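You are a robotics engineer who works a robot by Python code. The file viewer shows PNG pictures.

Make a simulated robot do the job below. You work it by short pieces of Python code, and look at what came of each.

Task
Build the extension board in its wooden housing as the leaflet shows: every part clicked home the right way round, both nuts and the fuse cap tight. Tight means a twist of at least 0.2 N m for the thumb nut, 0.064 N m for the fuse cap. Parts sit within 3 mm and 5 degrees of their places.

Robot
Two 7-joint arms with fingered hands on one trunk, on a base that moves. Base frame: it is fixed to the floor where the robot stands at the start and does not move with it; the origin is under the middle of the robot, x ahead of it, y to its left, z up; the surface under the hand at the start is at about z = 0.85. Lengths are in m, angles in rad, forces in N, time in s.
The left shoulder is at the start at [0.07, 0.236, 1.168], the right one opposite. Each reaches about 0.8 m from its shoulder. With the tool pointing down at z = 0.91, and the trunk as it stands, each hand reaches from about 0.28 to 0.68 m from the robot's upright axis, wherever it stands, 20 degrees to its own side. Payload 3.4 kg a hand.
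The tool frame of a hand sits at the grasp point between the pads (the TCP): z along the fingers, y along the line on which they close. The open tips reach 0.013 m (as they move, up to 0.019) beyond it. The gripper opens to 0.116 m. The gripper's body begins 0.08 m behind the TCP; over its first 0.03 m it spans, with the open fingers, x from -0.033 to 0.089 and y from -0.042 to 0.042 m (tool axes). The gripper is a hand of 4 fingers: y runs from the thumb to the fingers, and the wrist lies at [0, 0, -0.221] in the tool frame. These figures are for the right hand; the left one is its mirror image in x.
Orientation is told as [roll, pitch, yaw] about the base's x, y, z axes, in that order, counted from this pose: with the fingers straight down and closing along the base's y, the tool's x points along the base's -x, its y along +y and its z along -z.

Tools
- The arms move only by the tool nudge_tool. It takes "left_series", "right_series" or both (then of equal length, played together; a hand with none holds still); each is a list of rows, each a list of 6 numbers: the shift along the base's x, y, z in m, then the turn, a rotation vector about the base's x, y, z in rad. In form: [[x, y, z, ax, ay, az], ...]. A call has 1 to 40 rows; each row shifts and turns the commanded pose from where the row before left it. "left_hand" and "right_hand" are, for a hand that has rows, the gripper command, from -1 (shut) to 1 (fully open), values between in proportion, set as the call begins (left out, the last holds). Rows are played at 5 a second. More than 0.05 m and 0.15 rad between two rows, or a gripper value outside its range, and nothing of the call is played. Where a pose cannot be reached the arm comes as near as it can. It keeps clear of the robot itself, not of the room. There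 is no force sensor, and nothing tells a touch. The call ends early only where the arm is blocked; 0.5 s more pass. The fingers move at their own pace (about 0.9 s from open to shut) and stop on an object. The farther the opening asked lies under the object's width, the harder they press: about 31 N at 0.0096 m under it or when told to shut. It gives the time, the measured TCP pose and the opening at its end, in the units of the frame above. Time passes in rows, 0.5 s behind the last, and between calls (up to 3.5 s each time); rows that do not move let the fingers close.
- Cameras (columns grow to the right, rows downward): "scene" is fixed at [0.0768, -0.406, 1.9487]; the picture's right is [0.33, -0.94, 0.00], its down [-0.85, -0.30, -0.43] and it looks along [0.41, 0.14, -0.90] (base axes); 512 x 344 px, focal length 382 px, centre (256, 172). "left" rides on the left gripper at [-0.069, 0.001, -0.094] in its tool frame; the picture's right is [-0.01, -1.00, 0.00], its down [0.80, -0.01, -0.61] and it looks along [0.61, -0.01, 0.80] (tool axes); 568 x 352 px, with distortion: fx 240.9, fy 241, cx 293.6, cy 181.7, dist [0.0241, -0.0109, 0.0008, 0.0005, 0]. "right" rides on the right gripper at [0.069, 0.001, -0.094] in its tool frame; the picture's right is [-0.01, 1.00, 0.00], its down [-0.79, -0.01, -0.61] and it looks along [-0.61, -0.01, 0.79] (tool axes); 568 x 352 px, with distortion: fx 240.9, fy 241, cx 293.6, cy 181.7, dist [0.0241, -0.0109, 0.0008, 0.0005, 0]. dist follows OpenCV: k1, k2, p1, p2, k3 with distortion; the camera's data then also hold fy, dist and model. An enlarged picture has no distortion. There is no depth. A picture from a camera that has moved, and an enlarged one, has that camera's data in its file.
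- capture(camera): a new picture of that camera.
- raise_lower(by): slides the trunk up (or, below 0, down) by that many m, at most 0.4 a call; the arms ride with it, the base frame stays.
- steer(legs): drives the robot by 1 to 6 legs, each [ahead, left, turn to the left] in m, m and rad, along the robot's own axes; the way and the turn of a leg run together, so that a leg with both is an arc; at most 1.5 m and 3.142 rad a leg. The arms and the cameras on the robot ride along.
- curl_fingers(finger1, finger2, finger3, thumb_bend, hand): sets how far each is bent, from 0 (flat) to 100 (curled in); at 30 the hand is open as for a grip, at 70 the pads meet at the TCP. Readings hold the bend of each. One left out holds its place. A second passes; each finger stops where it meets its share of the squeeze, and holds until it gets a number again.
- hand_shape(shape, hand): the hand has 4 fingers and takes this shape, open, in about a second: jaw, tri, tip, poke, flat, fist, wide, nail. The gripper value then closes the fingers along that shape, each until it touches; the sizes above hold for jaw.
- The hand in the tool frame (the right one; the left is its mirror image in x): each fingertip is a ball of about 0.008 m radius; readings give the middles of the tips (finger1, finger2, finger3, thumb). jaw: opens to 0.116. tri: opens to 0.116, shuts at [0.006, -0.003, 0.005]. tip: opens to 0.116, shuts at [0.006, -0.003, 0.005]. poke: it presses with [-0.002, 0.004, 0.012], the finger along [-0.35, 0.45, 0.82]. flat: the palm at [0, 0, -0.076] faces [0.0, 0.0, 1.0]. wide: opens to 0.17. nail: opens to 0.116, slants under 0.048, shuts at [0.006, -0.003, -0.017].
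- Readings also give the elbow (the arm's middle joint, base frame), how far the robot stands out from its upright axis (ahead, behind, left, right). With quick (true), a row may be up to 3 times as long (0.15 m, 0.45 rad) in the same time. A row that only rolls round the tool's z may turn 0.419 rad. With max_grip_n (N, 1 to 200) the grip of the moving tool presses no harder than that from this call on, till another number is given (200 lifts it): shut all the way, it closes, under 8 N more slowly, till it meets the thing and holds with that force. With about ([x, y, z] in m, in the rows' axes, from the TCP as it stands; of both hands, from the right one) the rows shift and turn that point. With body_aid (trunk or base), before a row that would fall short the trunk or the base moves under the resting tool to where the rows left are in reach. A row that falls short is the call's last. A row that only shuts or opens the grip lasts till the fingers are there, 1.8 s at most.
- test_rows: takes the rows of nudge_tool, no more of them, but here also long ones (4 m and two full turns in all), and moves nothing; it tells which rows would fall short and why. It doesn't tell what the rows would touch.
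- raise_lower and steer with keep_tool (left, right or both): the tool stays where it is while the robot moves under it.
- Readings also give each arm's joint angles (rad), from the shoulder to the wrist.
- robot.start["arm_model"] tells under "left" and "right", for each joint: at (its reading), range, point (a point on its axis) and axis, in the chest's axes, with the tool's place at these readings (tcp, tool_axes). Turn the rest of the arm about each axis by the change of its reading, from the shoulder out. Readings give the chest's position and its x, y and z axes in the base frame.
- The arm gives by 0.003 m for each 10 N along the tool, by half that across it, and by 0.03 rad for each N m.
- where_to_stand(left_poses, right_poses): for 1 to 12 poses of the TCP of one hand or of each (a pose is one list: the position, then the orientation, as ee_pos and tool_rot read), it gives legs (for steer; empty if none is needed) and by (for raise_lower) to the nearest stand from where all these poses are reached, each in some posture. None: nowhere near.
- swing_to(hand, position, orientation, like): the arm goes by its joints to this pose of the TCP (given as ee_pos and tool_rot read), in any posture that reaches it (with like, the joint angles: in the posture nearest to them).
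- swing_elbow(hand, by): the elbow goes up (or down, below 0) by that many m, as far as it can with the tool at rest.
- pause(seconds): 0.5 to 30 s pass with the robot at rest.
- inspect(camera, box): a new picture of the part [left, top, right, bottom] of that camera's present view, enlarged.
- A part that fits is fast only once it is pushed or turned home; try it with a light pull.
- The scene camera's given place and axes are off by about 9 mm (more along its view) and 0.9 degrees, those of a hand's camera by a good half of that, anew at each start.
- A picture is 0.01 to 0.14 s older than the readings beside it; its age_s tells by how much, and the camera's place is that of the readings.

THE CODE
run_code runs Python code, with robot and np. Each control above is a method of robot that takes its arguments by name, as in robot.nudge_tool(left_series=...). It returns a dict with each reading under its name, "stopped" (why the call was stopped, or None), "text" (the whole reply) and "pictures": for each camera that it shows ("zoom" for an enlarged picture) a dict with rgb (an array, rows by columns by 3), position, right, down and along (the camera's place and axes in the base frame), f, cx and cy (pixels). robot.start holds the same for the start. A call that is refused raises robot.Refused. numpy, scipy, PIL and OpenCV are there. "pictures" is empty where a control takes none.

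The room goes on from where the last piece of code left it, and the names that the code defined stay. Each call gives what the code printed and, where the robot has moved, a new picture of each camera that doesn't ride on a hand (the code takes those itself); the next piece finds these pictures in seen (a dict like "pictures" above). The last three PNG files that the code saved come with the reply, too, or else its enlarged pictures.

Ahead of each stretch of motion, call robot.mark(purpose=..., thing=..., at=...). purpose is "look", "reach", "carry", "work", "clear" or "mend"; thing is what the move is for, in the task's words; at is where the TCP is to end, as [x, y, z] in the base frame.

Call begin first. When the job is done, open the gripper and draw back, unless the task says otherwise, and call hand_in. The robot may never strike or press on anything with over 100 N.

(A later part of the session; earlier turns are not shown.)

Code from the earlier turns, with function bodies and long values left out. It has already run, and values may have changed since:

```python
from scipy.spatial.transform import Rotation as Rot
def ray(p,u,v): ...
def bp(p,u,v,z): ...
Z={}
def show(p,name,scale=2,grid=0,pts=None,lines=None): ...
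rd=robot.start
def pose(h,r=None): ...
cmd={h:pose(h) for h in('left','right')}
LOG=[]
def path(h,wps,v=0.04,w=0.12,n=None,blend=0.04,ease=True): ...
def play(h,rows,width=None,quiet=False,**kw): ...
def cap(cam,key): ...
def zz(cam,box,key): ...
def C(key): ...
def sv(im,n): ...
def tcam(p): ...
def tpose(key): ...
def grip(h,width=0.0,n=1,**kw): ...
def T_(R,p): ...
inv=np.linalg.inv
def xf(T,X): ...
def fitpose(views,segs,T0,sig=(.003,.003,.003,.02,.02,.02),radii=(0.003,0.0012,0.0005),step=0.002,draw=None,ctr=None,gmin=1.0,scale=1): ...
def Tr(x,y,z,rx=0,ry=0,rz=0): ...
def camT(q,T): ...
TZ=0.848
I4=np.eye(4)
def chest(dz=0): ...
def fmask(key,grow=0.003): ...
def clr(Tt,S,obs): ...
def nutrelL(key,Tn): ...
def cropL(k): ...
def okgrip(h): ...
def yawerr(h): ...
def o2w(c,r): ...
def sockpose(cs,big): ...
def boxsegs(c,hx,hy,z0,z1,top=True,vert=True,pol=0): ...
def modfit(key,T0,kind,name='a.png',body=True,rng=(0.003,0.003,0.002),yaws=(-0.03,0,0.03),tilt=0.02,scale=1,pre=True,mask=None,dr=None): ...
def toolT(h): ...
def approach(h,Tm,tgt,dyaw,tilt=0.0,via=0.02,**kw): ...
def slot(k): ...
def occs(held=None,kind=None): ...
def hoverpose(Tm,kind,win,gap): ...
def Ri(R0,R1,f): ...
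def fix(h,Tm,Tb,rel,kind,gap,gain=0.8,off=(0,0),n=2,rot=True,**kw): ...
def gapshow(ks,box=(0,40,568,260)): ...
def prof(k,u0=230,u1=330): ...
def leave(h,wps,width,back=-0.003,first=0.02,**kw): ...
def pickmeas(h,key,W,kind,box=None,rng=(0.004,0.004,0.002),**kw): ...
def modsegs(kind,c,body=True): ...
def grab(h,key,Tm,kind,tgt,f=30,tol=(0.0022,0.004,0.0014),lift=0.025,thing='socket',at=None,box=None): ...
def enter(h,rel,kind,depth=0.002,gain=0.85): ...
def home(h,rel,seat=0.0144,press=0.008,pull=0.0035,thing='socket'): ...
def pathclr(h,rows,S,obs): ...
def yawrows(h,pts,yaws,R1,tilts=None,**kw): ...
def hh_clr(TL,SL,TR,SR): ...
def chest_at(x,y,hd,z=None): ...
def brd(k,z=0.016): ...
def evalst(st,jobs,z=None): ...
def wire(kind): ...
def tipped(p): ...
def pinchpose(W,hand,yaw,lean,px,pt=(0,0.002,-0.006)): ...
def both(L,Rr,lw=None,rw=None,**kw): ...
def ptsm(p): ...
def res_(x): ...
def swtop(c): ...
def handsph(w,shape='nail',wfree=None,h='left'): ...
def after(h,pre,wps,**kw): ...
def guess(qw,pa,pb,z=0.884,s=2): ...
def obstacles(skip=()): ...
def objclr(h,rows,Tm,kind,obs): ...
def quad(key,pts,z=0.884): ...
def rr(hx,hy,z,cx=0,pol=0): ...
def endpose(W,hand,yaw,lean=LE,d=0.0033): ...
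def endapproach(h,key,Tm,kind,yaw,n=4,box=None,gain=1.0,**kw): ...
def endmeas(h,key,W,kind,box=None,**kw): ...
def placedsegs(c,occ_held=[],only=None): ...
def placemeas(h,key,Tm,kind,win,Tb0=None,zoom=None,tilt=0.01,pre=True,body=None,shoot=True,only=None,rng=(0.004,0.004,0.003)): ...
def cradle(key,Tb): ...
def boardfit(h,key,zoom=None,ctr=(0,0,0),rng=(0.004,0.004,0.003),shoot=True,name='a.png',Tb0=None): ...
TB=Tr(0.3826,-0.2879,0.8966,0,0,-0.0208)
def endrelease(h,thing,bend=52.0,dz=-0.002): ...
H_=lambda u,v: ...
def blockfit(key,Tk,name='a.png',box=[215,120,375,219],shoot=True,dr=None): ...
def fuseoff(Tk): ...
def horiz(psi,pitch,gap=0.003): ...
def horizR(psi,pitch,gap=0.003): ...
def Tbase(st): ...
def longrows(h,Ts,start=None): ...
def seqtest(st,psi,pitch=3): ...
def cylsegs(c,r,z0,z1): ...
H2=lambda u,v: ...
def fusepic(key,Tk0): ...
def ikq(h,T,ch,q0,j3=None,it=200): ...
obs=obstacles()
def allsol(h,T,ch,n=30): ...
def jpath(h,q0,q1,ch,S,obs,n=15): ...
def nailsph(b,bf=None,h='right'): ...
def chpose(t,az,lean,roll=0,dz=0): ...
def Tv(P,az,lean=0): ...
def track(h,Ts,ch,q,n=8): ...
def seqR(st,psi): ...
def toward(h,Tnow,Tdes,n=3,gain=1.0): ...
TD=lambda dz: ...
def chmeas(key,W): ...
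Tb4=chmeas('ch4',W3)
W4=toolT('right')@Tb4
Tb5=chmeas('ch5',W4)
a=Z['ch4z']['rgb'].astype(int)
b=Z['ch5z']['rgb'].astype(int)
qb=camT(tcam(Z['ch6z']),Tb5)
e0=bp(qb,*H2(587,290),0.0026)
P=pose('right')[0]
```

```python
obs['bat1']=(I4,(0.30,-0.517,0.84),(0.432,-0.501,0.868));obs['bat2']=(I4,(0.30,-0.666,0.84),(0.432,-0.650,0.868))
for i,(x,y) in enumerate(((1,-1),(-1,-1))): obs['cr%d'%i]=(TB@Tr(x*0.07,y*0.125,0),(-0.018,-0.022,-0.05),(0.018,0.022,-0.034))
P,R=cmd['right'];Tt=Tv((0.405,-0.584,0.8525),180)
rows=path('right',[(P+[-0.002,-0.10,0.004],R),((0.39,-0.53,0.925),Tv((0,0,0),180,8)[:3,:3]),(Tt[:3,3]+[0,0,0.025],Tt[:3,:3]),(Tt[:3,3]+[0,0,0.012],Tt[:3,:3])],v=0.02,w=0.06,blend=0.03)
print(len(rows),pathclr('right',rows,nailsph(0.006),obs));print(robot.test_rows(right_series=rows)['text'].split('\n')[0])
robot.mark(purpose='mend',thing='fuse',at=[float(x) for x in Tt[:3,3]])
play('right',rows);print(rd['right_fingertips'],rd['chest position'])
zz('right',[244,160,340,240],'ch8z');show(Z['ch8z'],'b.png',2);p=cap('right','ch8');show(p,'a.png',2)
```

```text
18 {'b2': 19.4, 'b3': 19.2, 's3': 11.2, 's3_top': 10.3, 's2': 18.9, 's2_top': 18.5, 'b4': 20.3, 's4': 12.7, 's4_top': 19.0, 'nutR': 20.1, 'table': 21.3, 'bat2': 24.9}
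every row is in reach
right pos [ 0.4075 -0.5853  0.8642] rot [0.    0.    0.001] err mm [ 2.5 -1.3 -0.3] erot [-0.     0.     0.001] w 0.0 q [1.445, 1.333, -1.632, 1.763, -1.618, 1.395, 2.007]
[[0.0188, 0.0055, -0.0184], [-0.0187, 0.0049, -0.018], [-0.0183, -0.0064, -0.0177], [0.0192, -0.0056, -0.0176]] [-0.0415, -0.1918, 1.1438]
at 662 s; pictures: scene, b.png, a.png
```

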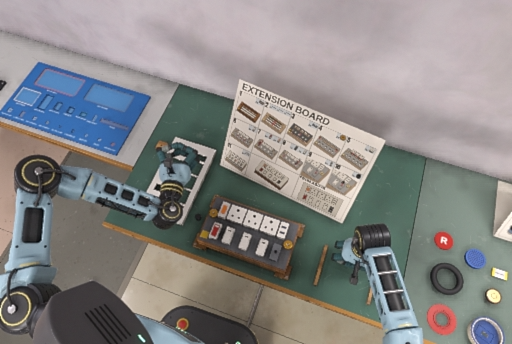

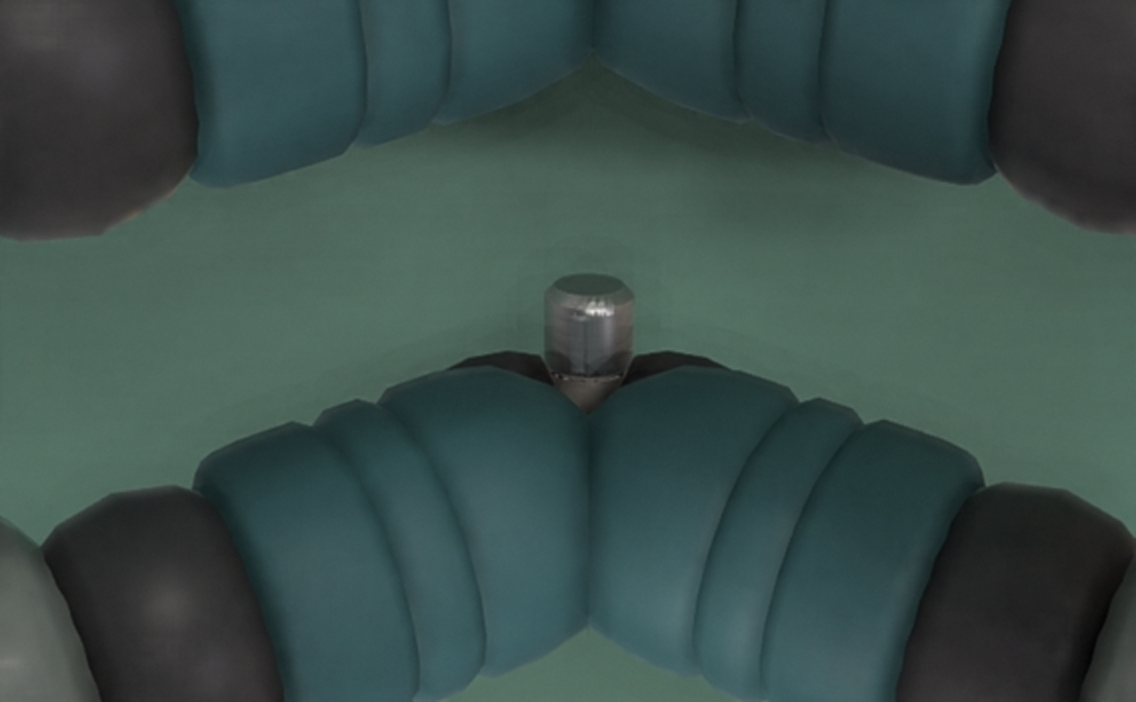

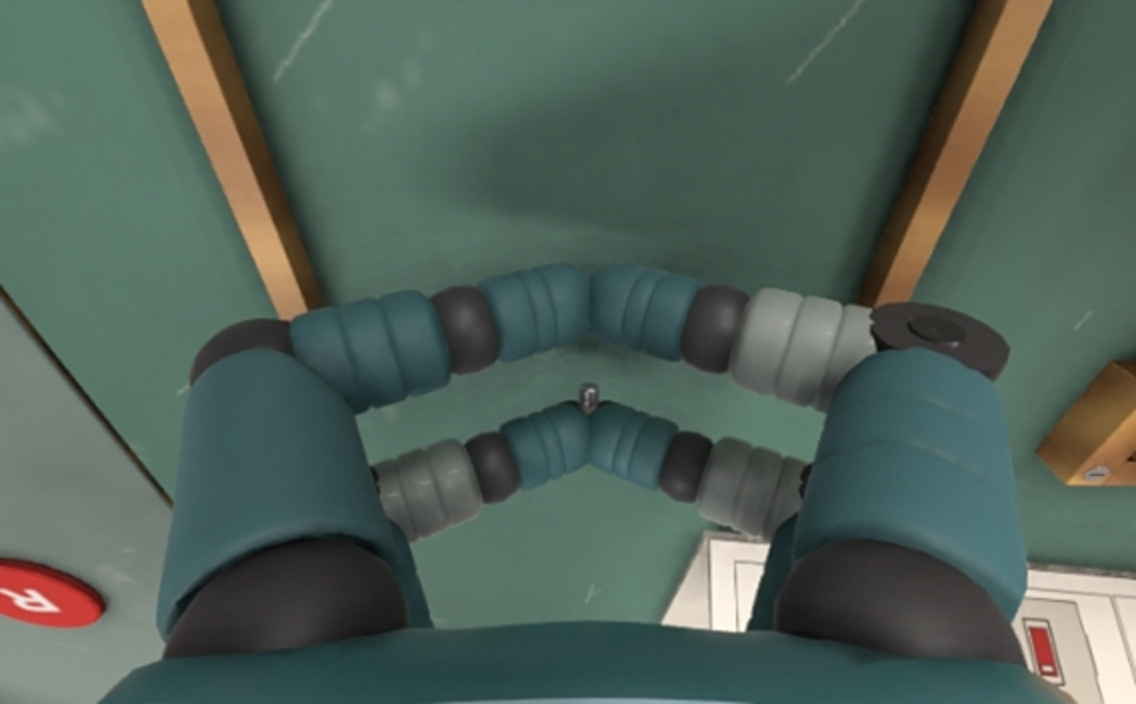

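```python
robot.mark(purpose='mend',thing='fuse',at=[0.4075,-0.5853,0.8432])
play('right',[[0,0,z,0,0,0] for z in(-0.004,-0.007,-0.005,-0.002,-0.0015,-0.001)]);print(rd['right_fingertips'],rd['right_bend'])
zz('right',[264,180,324,230],'ch9z');show(Z['ch9z'],'b.png',2)
```

```text
right pos [ 0.407  -0.5834  0.8438] rot [ 0.    -0.004  0.001] err mm [ 2.   0.6 -0.2] erot [ 0.    -0.004  0.001] w 0.0 q [1.407, 1.318, -1.646, 1.744, -1.637, 1.344, 2.012]
[[0.0188, 0.0055, -0.0184], [-0.0187, 0.0049, -0.018], [-0.0183, -0.0064, -0.0177], [0.0192, -0.0056, -0.0176]] [76.0, 77.0, 77.0, 55.0]
at 663 s; pictures: scene, b.png
```

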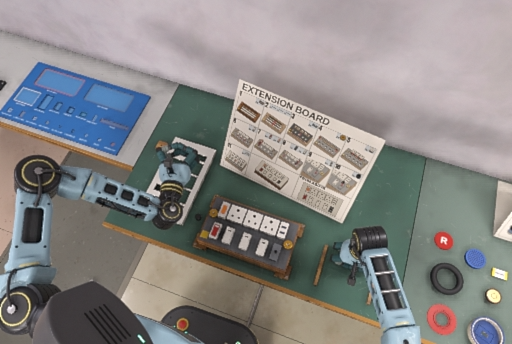

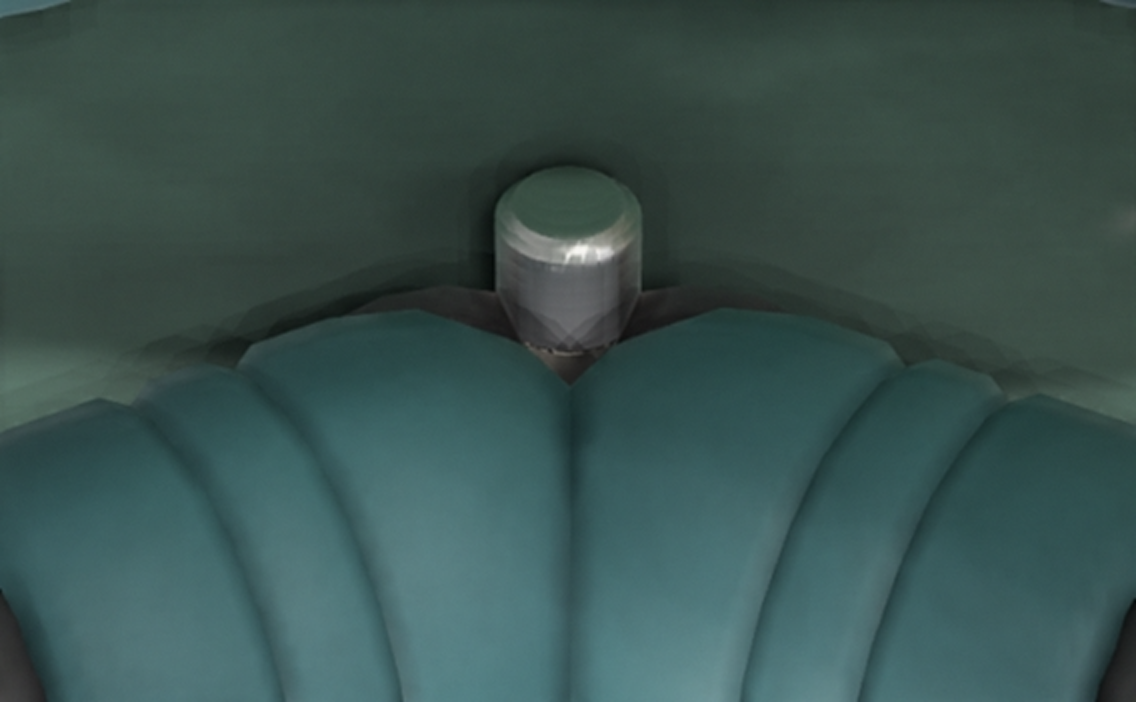

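```python
def endface(key,u0,u1,v0,v1):
    q=tcam(Z[key]);o,d=ray(q,*H2((u0+u1)/2,(v0+v1)/2));a=np.degrees(np.arccos(abs(d[0])));r=(v1-v0)/(u1-u0)
    print('ray',np.round(d,3),'angle to x',round(a,1),'tilt',round(np.degrees(np.arccos(r))-a,1),[np.round((o+d*(z-o[2])/d[2])*1000,1) for z in(-0.007,-0.008,-0.009)])
endface('ch9z',512,622,167,237)
play('right',[[0,0,-0.001,0,0,0]]);print(rd['right_fingertips'],rd['right_bend'])
zz('right',[264,180,324,230],'ch10z');show(Z['ch10z'],'b.png',2)
```

```text
ray [-0.647 -0.005  0.763] angle to x 49.7 tilt 0.8 [array([-11.6,  -0.9,  -7. ]), array([-10.7,  -0.8,  -8. ]), array([-9.9, -0.8, -9. ])]
right pos [ 0.407  -0.5835  0.8437] rot [ 0.    -0.004  0.001] err mm [2.  0.5 0.7] erot [ 0.    -0.004  0.001] w 0.0 q [1.405, 1.318, -1.646, 1.745, -1.637, 1.342, 2.012]
[[0.0188, 0.0055, -0.0184], [-0.0187, 0.0049, -0.018], [-0.0183, -0.0064, -0.0177], [0.0192, -0.0056, -0.0176]] [76.0, 77.0, 77.0, 55.0]
at 664 s; pictures: scene, b.png
```

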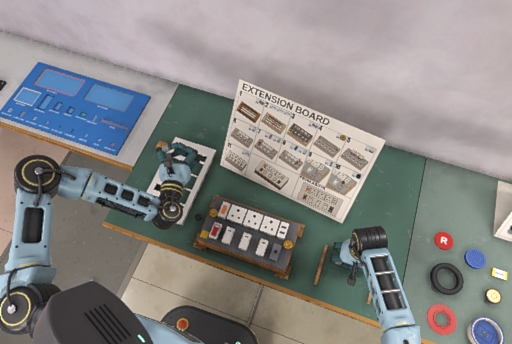

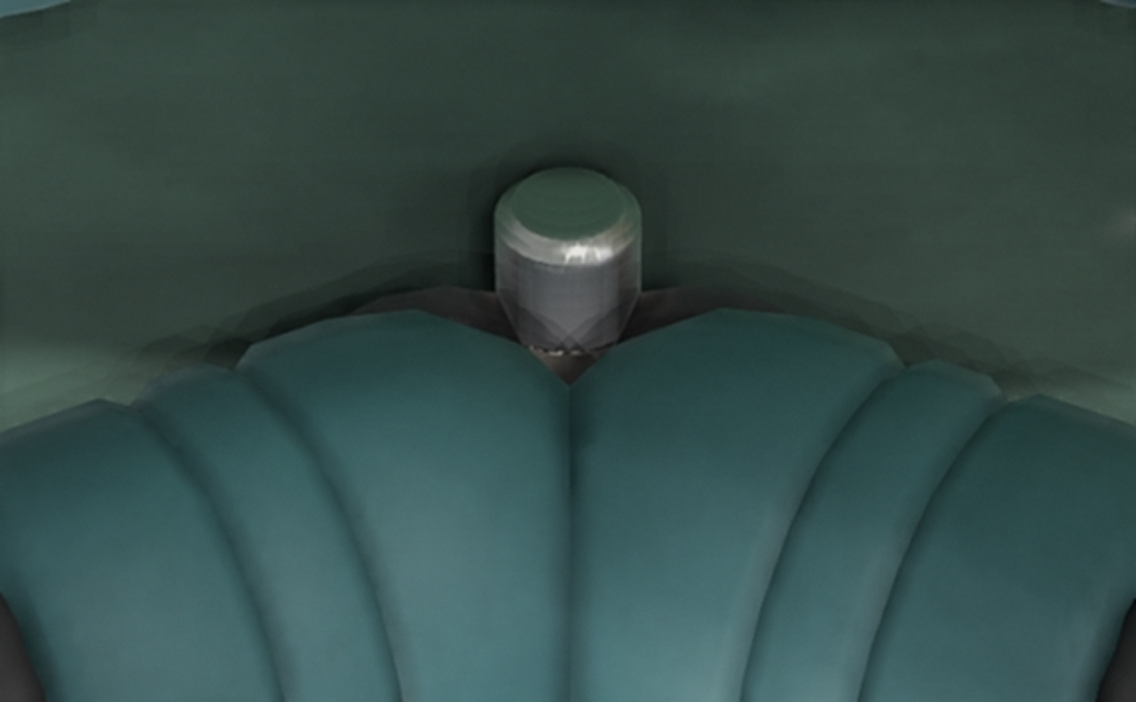

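```python
NPR=np.array([-0.0305,-0.0008,-0.0085]);SR=nailsph(0.0057,0.0056)
PSI,PIT=80,6
R0=cmd['right'][1];R1=horizR(PSI,PIT)[:3,:3];rv=Rot.from_matrix(R1@R0.T).as_rotvec();print(np.linalg.norm(rv),rv/np.linalg.norm(rv))
tip0=cmd['right'][0]+R0@NPR;print(tip0)
def tippose(s,tip): R=Rot.from_rotvec(rv*s).as_matrix()@R0;return T_(R,np.array(tip)-R@NPR)
q=np.array(rd['right_joint angles'])
for s in np.linspace(0,1,11):
    xy=tip0[:2]+s*(np.array([0.40,-0.53])-tip0[:2])
    for z in np.arange(0.85,1.0,0.002):
        T=tippose(s,[*xy,z]);c=clr(T,SR,obs)
        if min(c.values())>10: break
    q,e,pts=ikq('right',T,chest(),q)
    print(round(s,1),'tip z',round(z,3),min(c,key=c.get),'slope',round(np.degrees(np.arcsin(T[2,0]))),'y-axis z',round(T[2,1],2),np.round(q,2),np.round(pts[3],2),np.round(pts[5],2))
```

```text
2.145558801303071 [ 0.5835  0.4896 -0.648 ]
[ 0.4355 -0.5848  0.8515]
0.0 tip z 0.862 table slope 0 y-axis z 0.0 [ 1.42  1.32 -1.64  1.74 -1.63  1.37  2.01] [ 0.12 -0.68  1.14] [ 0.4  -0.58  1.07]
0.1 tip z 0.862 table slope 6 y-axis z 0.12 [ 1.41  1.28 -1.62  1.62 -1.45  1.42  2.04] [ 0.13 -0.68  1.14] [ 0.42 -0.6   1.08]
0.2 tip z 0.862 table slope 14 y-axis z 0.21 [ 1.39  1.25 -1.61  1.51 -1.28  1.47  2.07] [ 0.14 -0.67  1.13] [ 0.44 -0.62  1.07]
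0.3 tip z 0.86 table slope 22 y-axis z 0.29 [ 1.36  1.21 -1.6   1.39 -1.12  1.51  2.11] [ 0.15 -0.67  1.13] [ 0.45 -0.65  1.06]
0.4 tip z 0.86 table slope 30 y-axis z 0.33 [ 1.32  1.19 -1.59  1.28 -0.96  1.55  2.16] [ 0.15 -0.67  1.12] [ 0.45 -0.67  1.05]
0.5 tip z 0.862 table slope 39 y-axis z 0.35 [ 1.28  1.17 -1.58  1.19 -0.8   1.58  2.22] [ 0.16 -0.67  1.12] [ 0.45 -0.69  1.03]
0.6 tip z 0.862 table slope 48 y-axis z 0.33 [ 1.22  1.16 -1.57  1.12 -0.64  1.6   2.28] [ 0.16 -0.67  1.11] [ 0.44 -0.71  1.01]
0.7 tip z 0.862 table slope 57 y-axis z 0.29 [ 1.16  1.17 -1.56  1.08 -0.48  1.6   2.35] [ 0.15 -0.67  1.1 ] [ 0.43 -0.72  0.99]
0.8 tip z 0.862 table slope 67 y-axis z 0.21 [ 1.09  1.19 -1.56  1.07 -0.31  1.58  2.42] [ 0.14 -0.67  1.09] [ 0.41 -0.73  0.96]
0.9 tip z 0.862 bat2 slope 76 y-axis z 0.12 [ 1.01  1.21 -1.55  1.1  -0.15  1.53  2.49] [ 0.13 -0.67  1.09] [ 0.39 -0.74  0.94]
1.0 tip z 0.876 bat2 slope 84 y-axis z -0.0 [ 0.95  1.29 -1.54  1.2   0.02  1.45  2.57] [ 0.11 -0.68  1.09] [ 0.36 -0.74  0.93]
at 664 s; pictures: none, as the robot has not moved
```

```python
def tiprows(wps):
    """wps: list of (s,tip position); one row each"""
    p,R=cmd['right'];rows=[]
    for s,tp in wps:
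        T=tippose(s,tp);rows.append([float(x) for x in np.r_[T[:3,3]-p,Rot.from_matrix(T[:3,:3]@R.T).as_rotvec()]]);p,R=T[:3,3],T[:3,:3]
    return rows
N=24;u=np.arange(1,N+1)/N;sm=u-np.sin(2*np.pi*u)/(2*np.pi)*0.7
wps=[(0,tip0+[0,0,0.004]),(0,tip0+[0,0,0.010])]+[(0.85*s,[*(tip0[:2]+0.85*s*(np.array([0.40,-0.53])-tip0[:2])),min(0.8615+0.02*s+0.003,0.867)]) for s in sm]
rows=tiprows(wps);print(np.abs(np.array(rows)).max(0),pathclr('right',rows,SR,obs));print(robot.test_rows(right_series=rows)['text'].split('\n')[0])
robot.mark(purpose='carry',thing='fuse',at=[float(x) for x in tippose(*wps[-1])[:3,3]])
play('right',rows);print(rd['right_fingertips'],rd['right_bend'],rd['right_elbow'])
zz('right',[264,180,324,230],'tp1z');show(Z['tp1z'],'b.png',2);p=cap('right','tp1');show(p,'a.png',2)
```

```text
[0.0011 0.005  0.006  0.075  0.0629 0.0833] {'table': 1.8, 'bat1': 8.9, 'bat2': 8.2}
every row is in reach
right pos [ 0.4034 -0.5223  0.8927] rot [ 0.56   1.235 -0.986] err mm [ 2.6 -0.5 -1. ] erot [-0.005 -0.007 -0.001] w 0.0 q [1.038, 1.222, -1.524, 1.119, -0.246, 1.541, 2.468]
[[0.0188, 0.0055, -0.0184], [-0.0187, 0.0049, -0.018], [-0.0192, -0.0049, -0.0177], [0.0192, -0.0056, -0.0176]] [76.0, 77.0, 77.0, 55.0] [0.1466, -0.6911, 1.0803]
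at 669 s; pictures: scene, b.png, a.png
```

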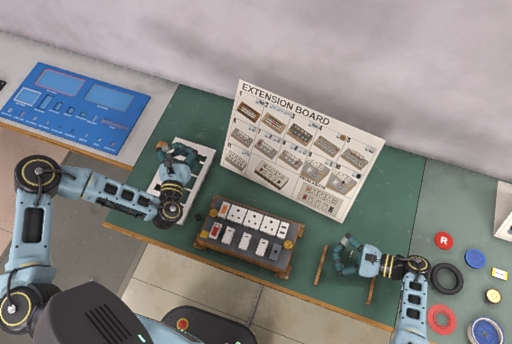

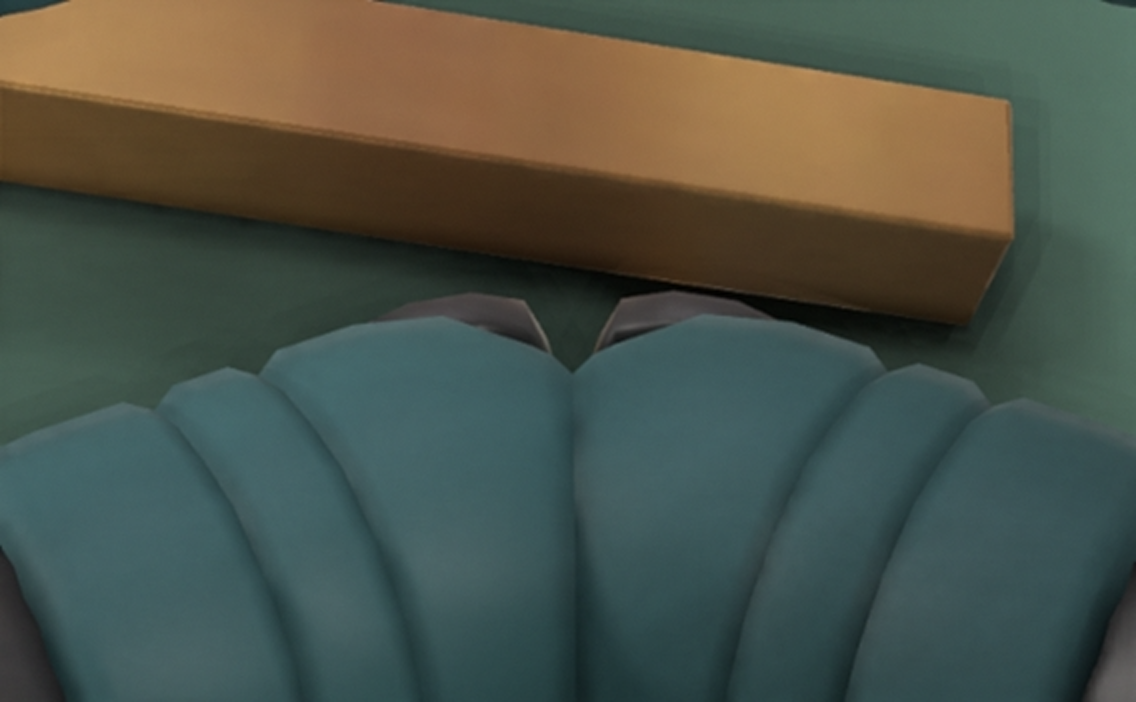

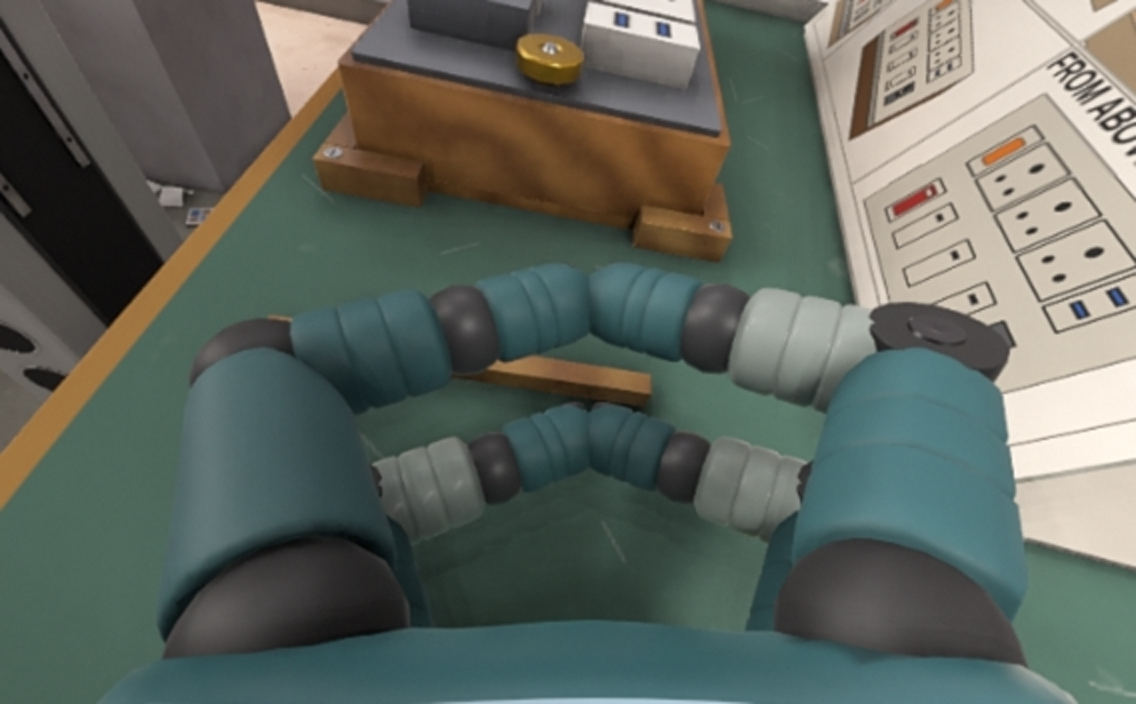

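```python
zz('scene',[305,220,395,280],'fs11z');show(Z['fs11z'],'a.png',2)
zz('right',[200,170,390,320],'tp2z');show(Z['tp2z'],'b.png',2)
```

```text
at 669 s; pictures: a.png, b.png
```

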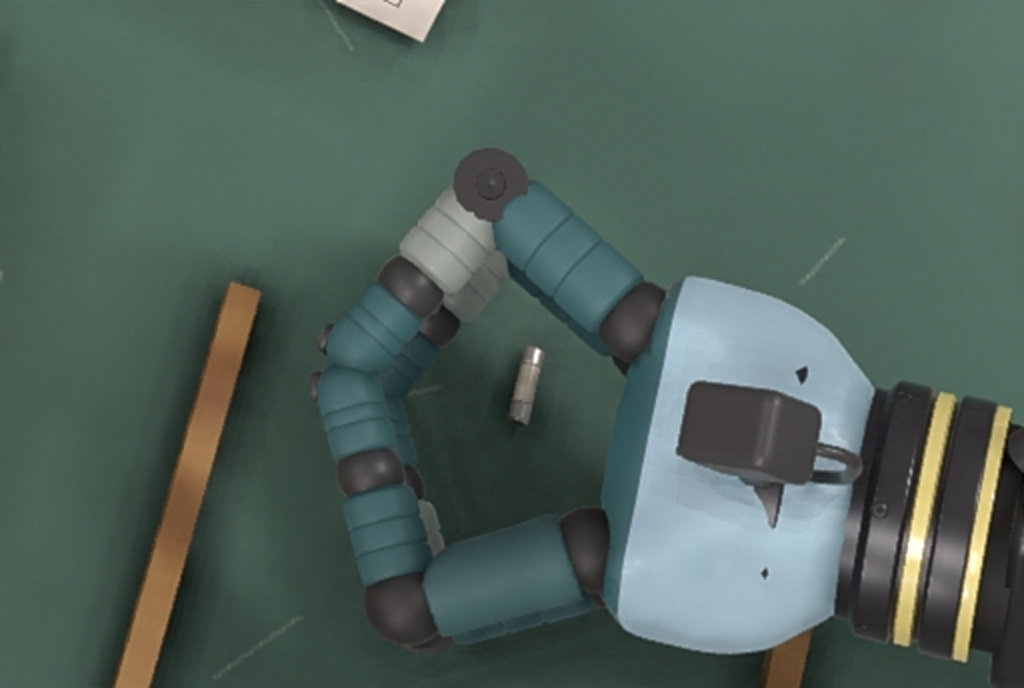

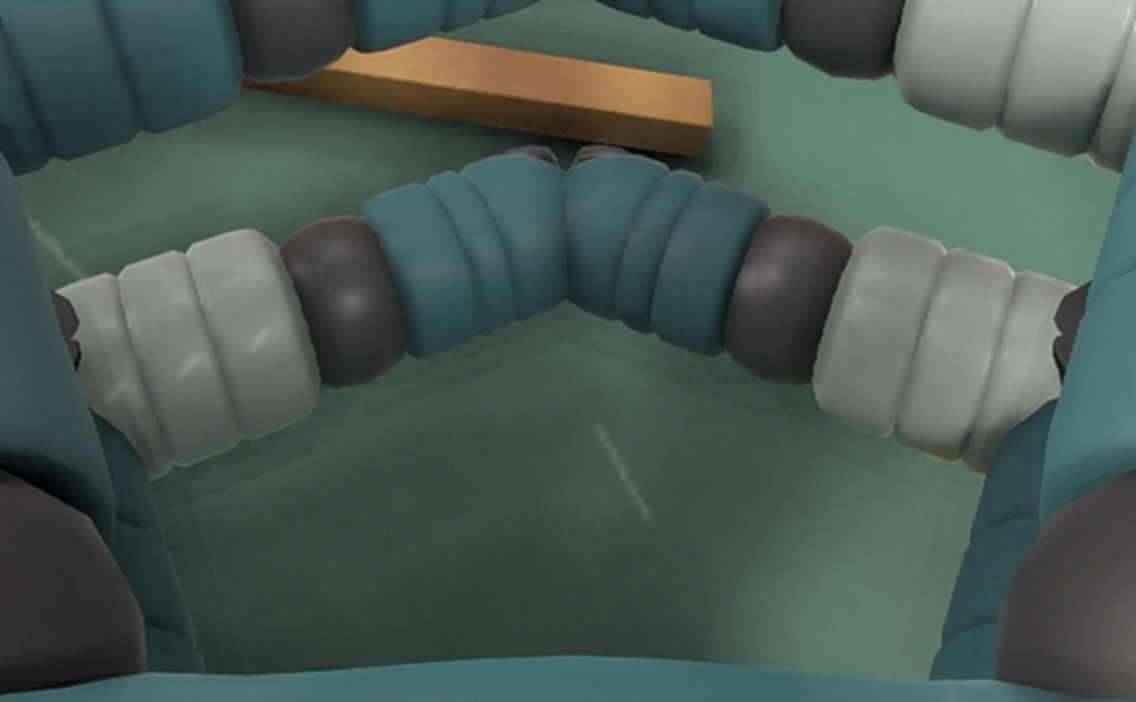

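```python
qs=C('fs11z')
fa=bp(qs,*H2(519.5,422),TZ+0.0026);fb=bp(qs,*H2(534,349),TZ+0.0026);print(fa,fb,np.linalg.norm(fb-fa),np.degrees(np.arctan2(*(fb-fa)[1::-1])))
print('batten end by scene',bp(qs,*H2(260,293),TZ+0.006),bp(qs,*H2(232,282),TZ+0.006))
qr=C('tp1z');print('batten by right cam now',bp(qr,*H2(970,323),TZ),[bp(qr,*H2(1012,238),TZ+h_) for h_ in(0.005,0.006,0.008)],bp(qr,*H2(1010,101),TZ+0.006))
qr=C('ch10z');print('near end when pressed',bp(qr,*H2(567,203),TZ+0.0026),'tool',xf(inv(T_(*tpose('ch10z')[::-1])),bp(qr,*H2(567,203),TZ+0.0026)))
for r in LOG[-12:]: print(r['time'],r['right_ee_pos'],r['right_fingertips'],r['right_width'])
print(robot.start['text'][:1500])
```

```text
[ 0.4183 -0.5858  0.8506] [ 0.4378 -0.5852  0.8506] 0.01952486056223206 1.7257878181797173
batten end by scene [ 0.4285 -0.5152  0.854 ] [ 0.4289 -0.5077  0.854 ]
batten by right cam now [ 0.4293 -0.5121  0.848 ] [array([ 0.43  , -0.5102,  0.853 ]), array([ 0.4297, -0.5109,  0.854 ]), array([ 0.4291, -0.5123,  0.856 ])] [ 0.4299 -0.503   0.854 ]
near end when pressed [ 0.4198 -0.5839  0.8506] tool [-0.0128 -0.0009 -0.0057]
644.5 [0.3821, -0.4849, 0.9826] [[0.0192, 0.065, 0.0043], [-0.0193, 0.0653, 0.0055], [-0.019, -0.066, 0.0046], [0.018, -0.0656, 0.0046]] 0.115
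650.1 [0.3586, -0.3159, 0.9301] [[0.0189, 0.0113, -0.0175], [-0.0191, 0.0125, -0.0179], [-0.0186, -0.0109, -0.0181], [0.0178, -0.0106, -0.0174]] 0.0062
651.4 [0.3546, -0.3178, 0.9109] [[0.0191, 0.0096, -0.0177], [-0.0189, 0.0103, -0.0181], [-0.0187, -0.0085, -0.0184], [0.018, -0.0097, -0.0171]] 0.0033
652.4 [0.3557, -0.3166, 0.9023] [[0.0191, 0.0096, -0.0177], [-0.0189, 0.0103, -0.0181], [-0.0187, -0.0085, -0.0184], [0.018, -0.0097, -0.0171]] 0.0033
654.0 [0.3553, -0.3158, 0.9008] [[0.0191, 0.0096, -0.0177], [-0.0189, 0.0103, -0.0181], [-0.0187, -0.0085, -0.0184], [0.018, -0.0097, -0.0171]] 0.0033
655.3 [0.3552, -0.3152, 0.9005] [[0.0191, 0.0096, -0.0177], [-0.0189, 0.0103, -0.0181], [-0.0187, -0.0085, -0.0184], [0.018, -0.0097, -0.0171]] 0.0033
656.2 [0.3553, -0.3153, 0.9003] [[0.0188, 0.0055, -0.0184], [-0.0187, 0.0061, -0.0177], [-0.0194, -0.0058, -0.0182], [0.0192, -0.0056, -0.0176]] 0.0
657.7 [0.3549, -0.3149, 0.9258] [[0.0188, 0.0055, -0.0184], [-0.0189, 0.0064, -0.0169], [-0.0189, -0.006, -0.0169], [0.0192, -0.0056, -0.0176]] 0.0
661.7 [0.4075, -0.5853, 0.8642] [[0.0188, 0.0055, -0.0184], [-0.0187, 0.0049, -0.018], [-0.0183, -0.0064, -0.0177], [0.0192, -0.0056, -0.0176]] 0.0
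663.4 [0.407, -0.5834, 0.8438] [[0.0188, 0.0055, -0.0184], [-0.0187, 0.0049, -0.018], [-0.0183, -0.0064, -0.0177], [0.0192, -0.0056, -0.0176]] 0.0
663.7 [0.407, -0.5835, 0.8437] [[0.0188, 0.0055, -0.0184], [-0.0187, 0.0049, -0.018], [-0.0183, -0.0064, -0.0177], [0.0192, -0.0056, -0.0176]] 0.0
669.5 [0.4034, -0.5223, 0.8927] [[0.0188, 0.0055, -0.0184], [-0.0187, 0.0049, -0.018], [-0.0192, -0.0049, -0.0177], [0.0192, -0.0056, -0.0176]] 0.0
time: 0.0
left_ee_pos: [0.5211, 0.0386, 1.1097]
left_tool_rot: [0.003, 0.004, 0.001]
left_width: 0.1159
left_shape: jaw
left_bend: [30.0, 30.0, 30.0, 30.0]
left_fingertips: [[-0.0184, 0.0657, 0.0051], [0.0183, 0.0663, 0.0057], [0.0186, -0.0655, 0.0048], [-0.0184, -0.0663, 0.0051]]
left_joint angles: [1.744, 0.192, -1.281, 1.147, -1.545, 1.934, -0.586]
left_elbow: [0.3357, 0.2612, 1.2222]
right_ee_pos: [0.3816, -0.3704, 1.1123]
right_tool_rot: [0.002, -0.001, 0.002]
right_width: 0.1162
right_shape: jaw
right_bend: [30.0, 30.0, 30.0, 30.0]
right_fingertips: [[0.019, 0.0657, 0.0049], [-0.019, 0.0668, 0.0053], [-0.0184, -0.0665, 0.0042], [0.0194, -0.066, 0.0045]]
right_joint angles: [0.047, 2.108, 0.197, 1.936, -0.984, 1.587, 1.983]
right_elbow: [0.0903, -0.4689, 1.3124]
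trunk travel left (down, up): [-0.675, 0.265]
robot x, y, heading: [0.0025, -0.0022, -0.004]
stands out: [0.618, 0.263, 0.333, 0.545]
chest position: [0.0031, -0.0023, 1.1678]
chest axes: [[1.0, 0.0, -0.0026], [0.0, 1.0, 0.0013], [0.0026, -0.0013, 1.0]]
at 669 s; pictures: none, as the robot has not moved
```

```python
N=12;u=np.arange(1,N+1)/N;sm=1-(u-np.sin(2*np.pi*u)/(2*np.pi)*0.7)
tipA=np.array([0.406+0.0305-0.002,-0.5817+0.0008-0.0005])
wps=[(0.85*s,[*(tipA+s*(tip0[:2]+0.85*(np.array([0.40,-0.53])-tip0[:2])-tipA)),0.868+0.002*np.sin(np.pi*s)]) for s in sm]
rows=tiprows(wps)+[[0,0,-0.004,0,0,0.015],[0,0,-0.003,0,0,0.015]];print(np.abs(np.array(rows)).max(0),np.linalg.norm(np.array(rows)[:,3:],axis=1).max(),pathclr('right',rows,nailsph(0.012),obs))
robot.mark(purpose='mend',thing='fuse',at=[0.406,-0.5817,0.8437])
play('right',rows,width=0.008,quick=True);print(rd['right_fingertips'],rd['right_bend'])
zz('right',[244,160,340,240],'pk1z');show(Z['pk1z'],'b.png',2)
```

```text
[0.0021 0.0094 0.0058 0.1479 0.1241 0.1643] 0.25356627771317525 {'table': 9.3, 'bat1': 10.9, 'bat2': 12.6}
right pos [ 0.4053 -0.5809  0.8509] rot [ 0.    -0.001  0.031] err mm [ 1.3 -0.3 -1.6] erot [ 0.    -0.001  0.001] w 0.0082 q [1.414, 1.328, -1.632, 1.763, -1.634, 1.367, 1.99]
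[[0.0189, 0.0115, -0.0173], [-0.0194, 0.0122, -0.0172], [-0.0192, -0.012, -0.0165], [0.0187, -0.0113, -0.0184]] [73.0, 73.0, 73.0, 48.0]
at 673 s; pictures: scene, b.png
```

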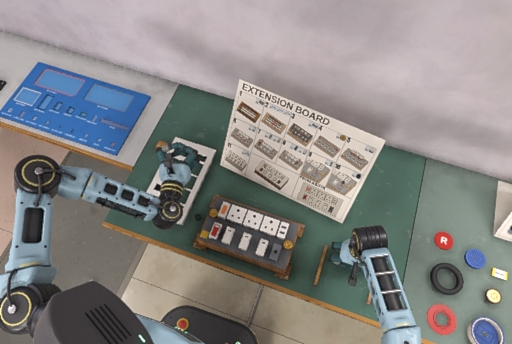

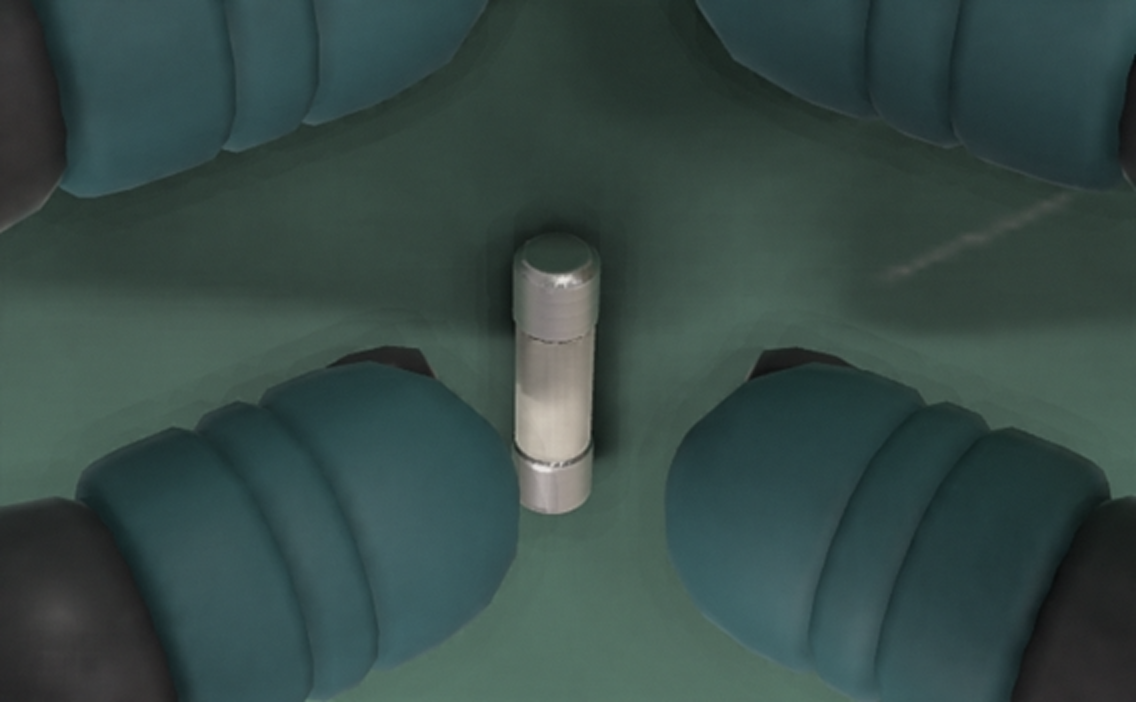

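```python
def fusesegs(c,parts='nNbfF'):
    """fuse along local z from 0 (near end) to 0.02; c: camera in that frame"""
    s=[];a=np.arctan2(c[1],c[0])
    arc=lambda r,z,w,n:[((r*np.cos(t0),r*np.sin(t0),z),(r*np.cos(t1),r*np.sin(t1),z),0) for t0,t1 in zip(a+np.linspace(-w,w,n+1)[:-1],a+np.linspace(-w,w,n+1)[1:])]
    if 'n' in parts: s+=cylsegs(c,0.0026,0.001,0.0045)
    if 'N' in parts: s+=arc(0.00255,FSH,0.9,5)
    if 'f' in parts: s+=cylsegs(c,0.0026,0.0155,0.019)
    if 'F' in parts: s+=arc(0.0026,FEND,0.9,5)
    if 'b' in parts: s+=cylsegs(c,FRB,0.006,0.014)
    return s
# calibrate the fuse's small measures on the earlier picture, where its height was known from the block
q=tcam(Z['fz1z']);Tkk=inv(T_(*tpose('fz1z')[::-1]));z0=0.00249
def atz(q,u,v,z): return bp(q,*H2(u,v),z)
e=atz(q,575,262,z0);print('end',e*1000,'shoulder',(atz(q,574,358,z0-0.00255)-e)*1000,'far',(atz(q,571,540,z0-0.0026)-e)*1000,'body dia',np.linalg.norm(atz(q,531,420,z0)-atz(q,615.5,420,z0)))
FSH=float((atz(q,574,358,z0-0.00255)-e)[0]);FEND=float((atz(q,571,540,z0-0.0026)-e)[0]);FRB=0.0024
def fusefit(key,end,d,parts='nNbfF',name='a.png',sig=(.002,.002,.002,.02,.02,.001),mask=True,q=None,radii=(0.0006,0.0003,0.0002)):
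    q=q or tcam(Z[key]);d=np.array(d,float)/np.linalg.norm(d);y=np.cross(d,[0,1,0]) if abs(d[1])<0.9 else np.cross(d,[1,0,0]);y/=np.linalg.norm(y);T=T_(np.stack([np.cross(y,d),y,d],1),end)
    dr={};T=fitpose([(key,q,fmask(key,0.0) if mask else None)],fusesegs(xf(inv(T),q['position']),parts),T,sig=sig,radii=radii,step=0.0004,draw=dr,scale=2,ctr=(0,0,0.01))
    sv(dr[key],name);print('  near end',np.round(T[:3,3]*1000,2),'axis',np.round(T[:3,2],3),'far end',np.round(xf(T,[0,0,0.02])*1000,2));return T
q=tcam(Z['pk1z']);e=atz(q,556,255,-0.0002);print(e*1000)
Tf=fusefit('pk1z',e,(-1,0,0),sig=(.003,.003,.003,.02,.002,.001))
print([np.round(atz(q,u,v,-0.0172)*1000,1) for u,v in((519,500),(665,500))])
```

```text
end [13.5244 -2.1095  2.49  ] shoulder [ 4.7681 -0.0049 -2.55  ] far [19.3848  0.0196 -2.6   ] body dia 0.004888520441213958
[-13.6448  -2.6098  -0.2   ]
  fit n=80 med=0.078mm inl=0.91 dx=[-0.3 -0.  -0.2  0.5 -2.1 -0. ]
  near end [-13.46  -2.85  -0.2 ] axis [-1.    -0.002  0.   ] far end [-33.46  -2.89  -0.19]
[array([-17. ,  -4.5, -17.2]), array([-17. ,   3.5, -17.2])]
at 673 s; pictures: a.png
```

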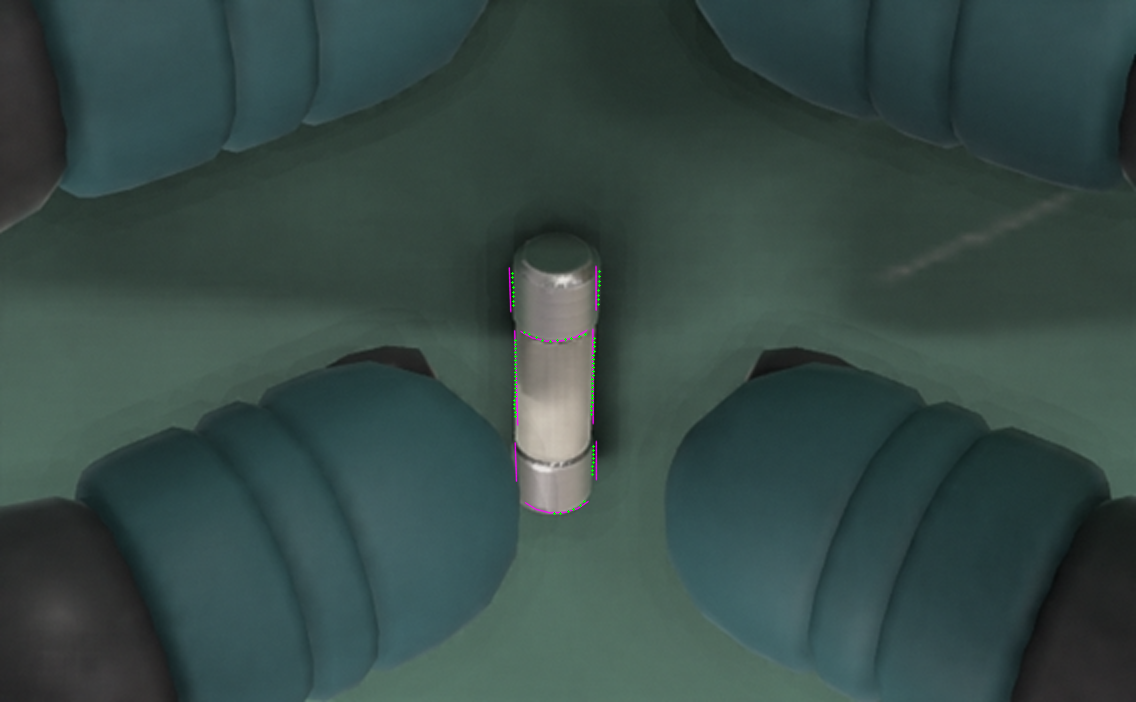

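```python
play('right',[[0,0.0015,-0.002,0,0,0],[0,0.0007,-0.003,0,0,0],[0,0,-0.0018,0,0,0]]);print(rd['right_fingertips'],rd['right_bend'])
zz('right',[244,160,340,240],'pk2z');show(Z['pk2z'],'b.png',2)
Tf=fusefit('pk2z',(-0.0135,-0.0005,-0.007),(-1,0,0),sig=(.003,.003,.003,.02,.002,.001),radii=(0.0012,0.0004,0.0002))
```

```text
right pos [ 0.4049 -0.5802  0.8457] rot [ 0.002 -0.001  0.031] err mm [ 0.9 -1.8  0. ] erot [ 0.002 -0.001  0.001] w 0.0082 q [1.4, 1.318, -1.635, 1.758, -1.639, 1.349, 1.993]
[[0.0189, 0.0115, -0.0173], [-0.0194, 0.0122, -0.0172], [-0.0192, -0.012, -0.0165], [0.0187, -0.0113, -0.0184]] [73.0, 73.0, 73.0, 48.0]
  fit n=53 med=0.040mm inl=0.98 dx=[ 0.3  0.2 -0.7 -1.7 -0.6  0. ]
  near end [-12.79  -0.24  -7.18] axis [-1.    -0.001 -0.002] far end [-32.79  -0.25  -7.21]
at 674 s; pictures: scene, b.png, a.png
```

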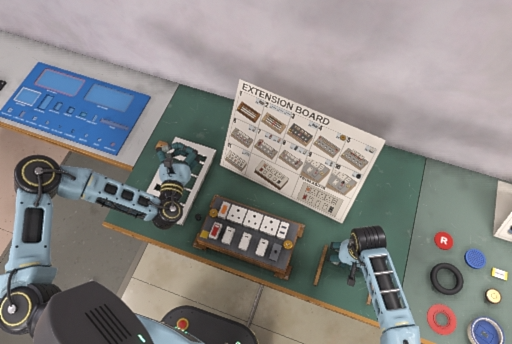

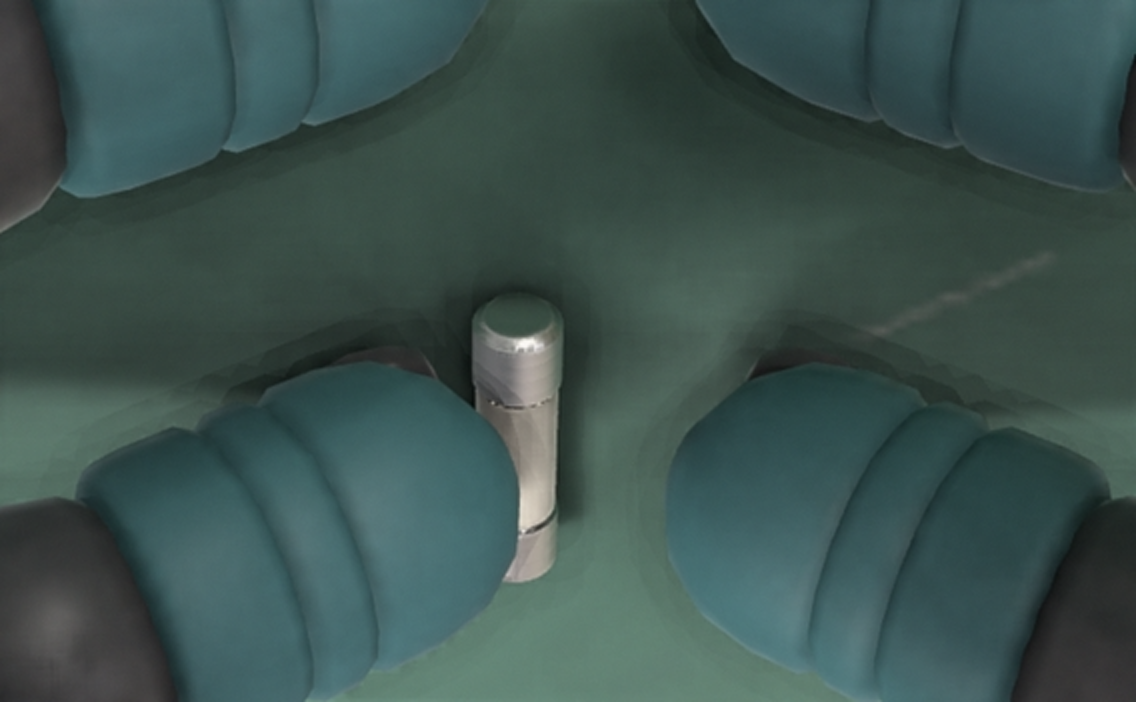

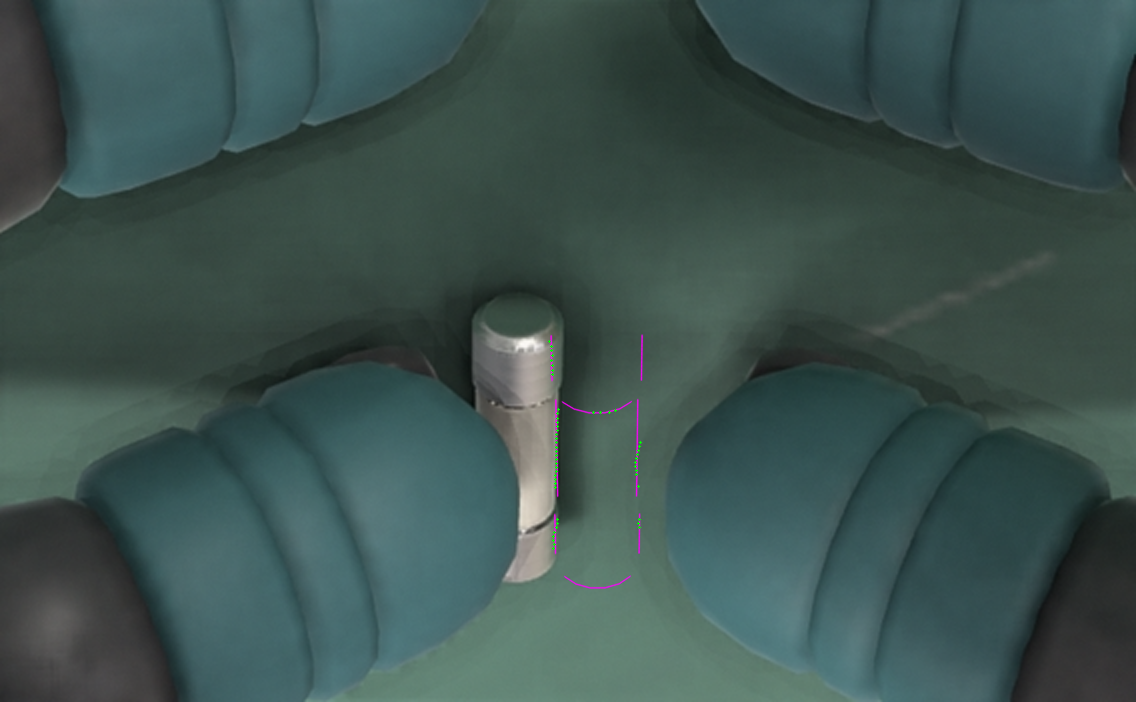

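```python
q=tcam(Z['pk2z']);print(atz(q,518,316,-0.0056)*1000)
play('right',[[0,-0.0025,0,0,0,0],[0,-0.0017,-0.0007,0,0,0],[0,0,-0.0012,0,0,0]]);print(rd['right_fingertips'],rd['right_bend'])
zz('right',[244,160,340,240],'pk3z');show(Z['pk3z'],'b.png',2)
```

```text
[-13.7906  -4.7423  -5.6   ]
right pos [ 0.4065 -0.5818  0.844 ] rot [ 0.002 -0.001  0.031] err mm [2.5 0.8 0.2] erot [ 0.002 -0.001  0.001] w 0.0082 q [1.396, 1.319, -1.637, 1.752, -1.639, 1.346, 1.986]
[[0.0189, 0.0115, -0.0173], [-0.0194, 0.0122, -0.0172], [-0.0192, -0.012, -0.0165], [0.0187, -0.0113, -0.0184]] [73.0, 73.0, 73.0, 48.0]
at 675 s; pictures: scene, b.png
```

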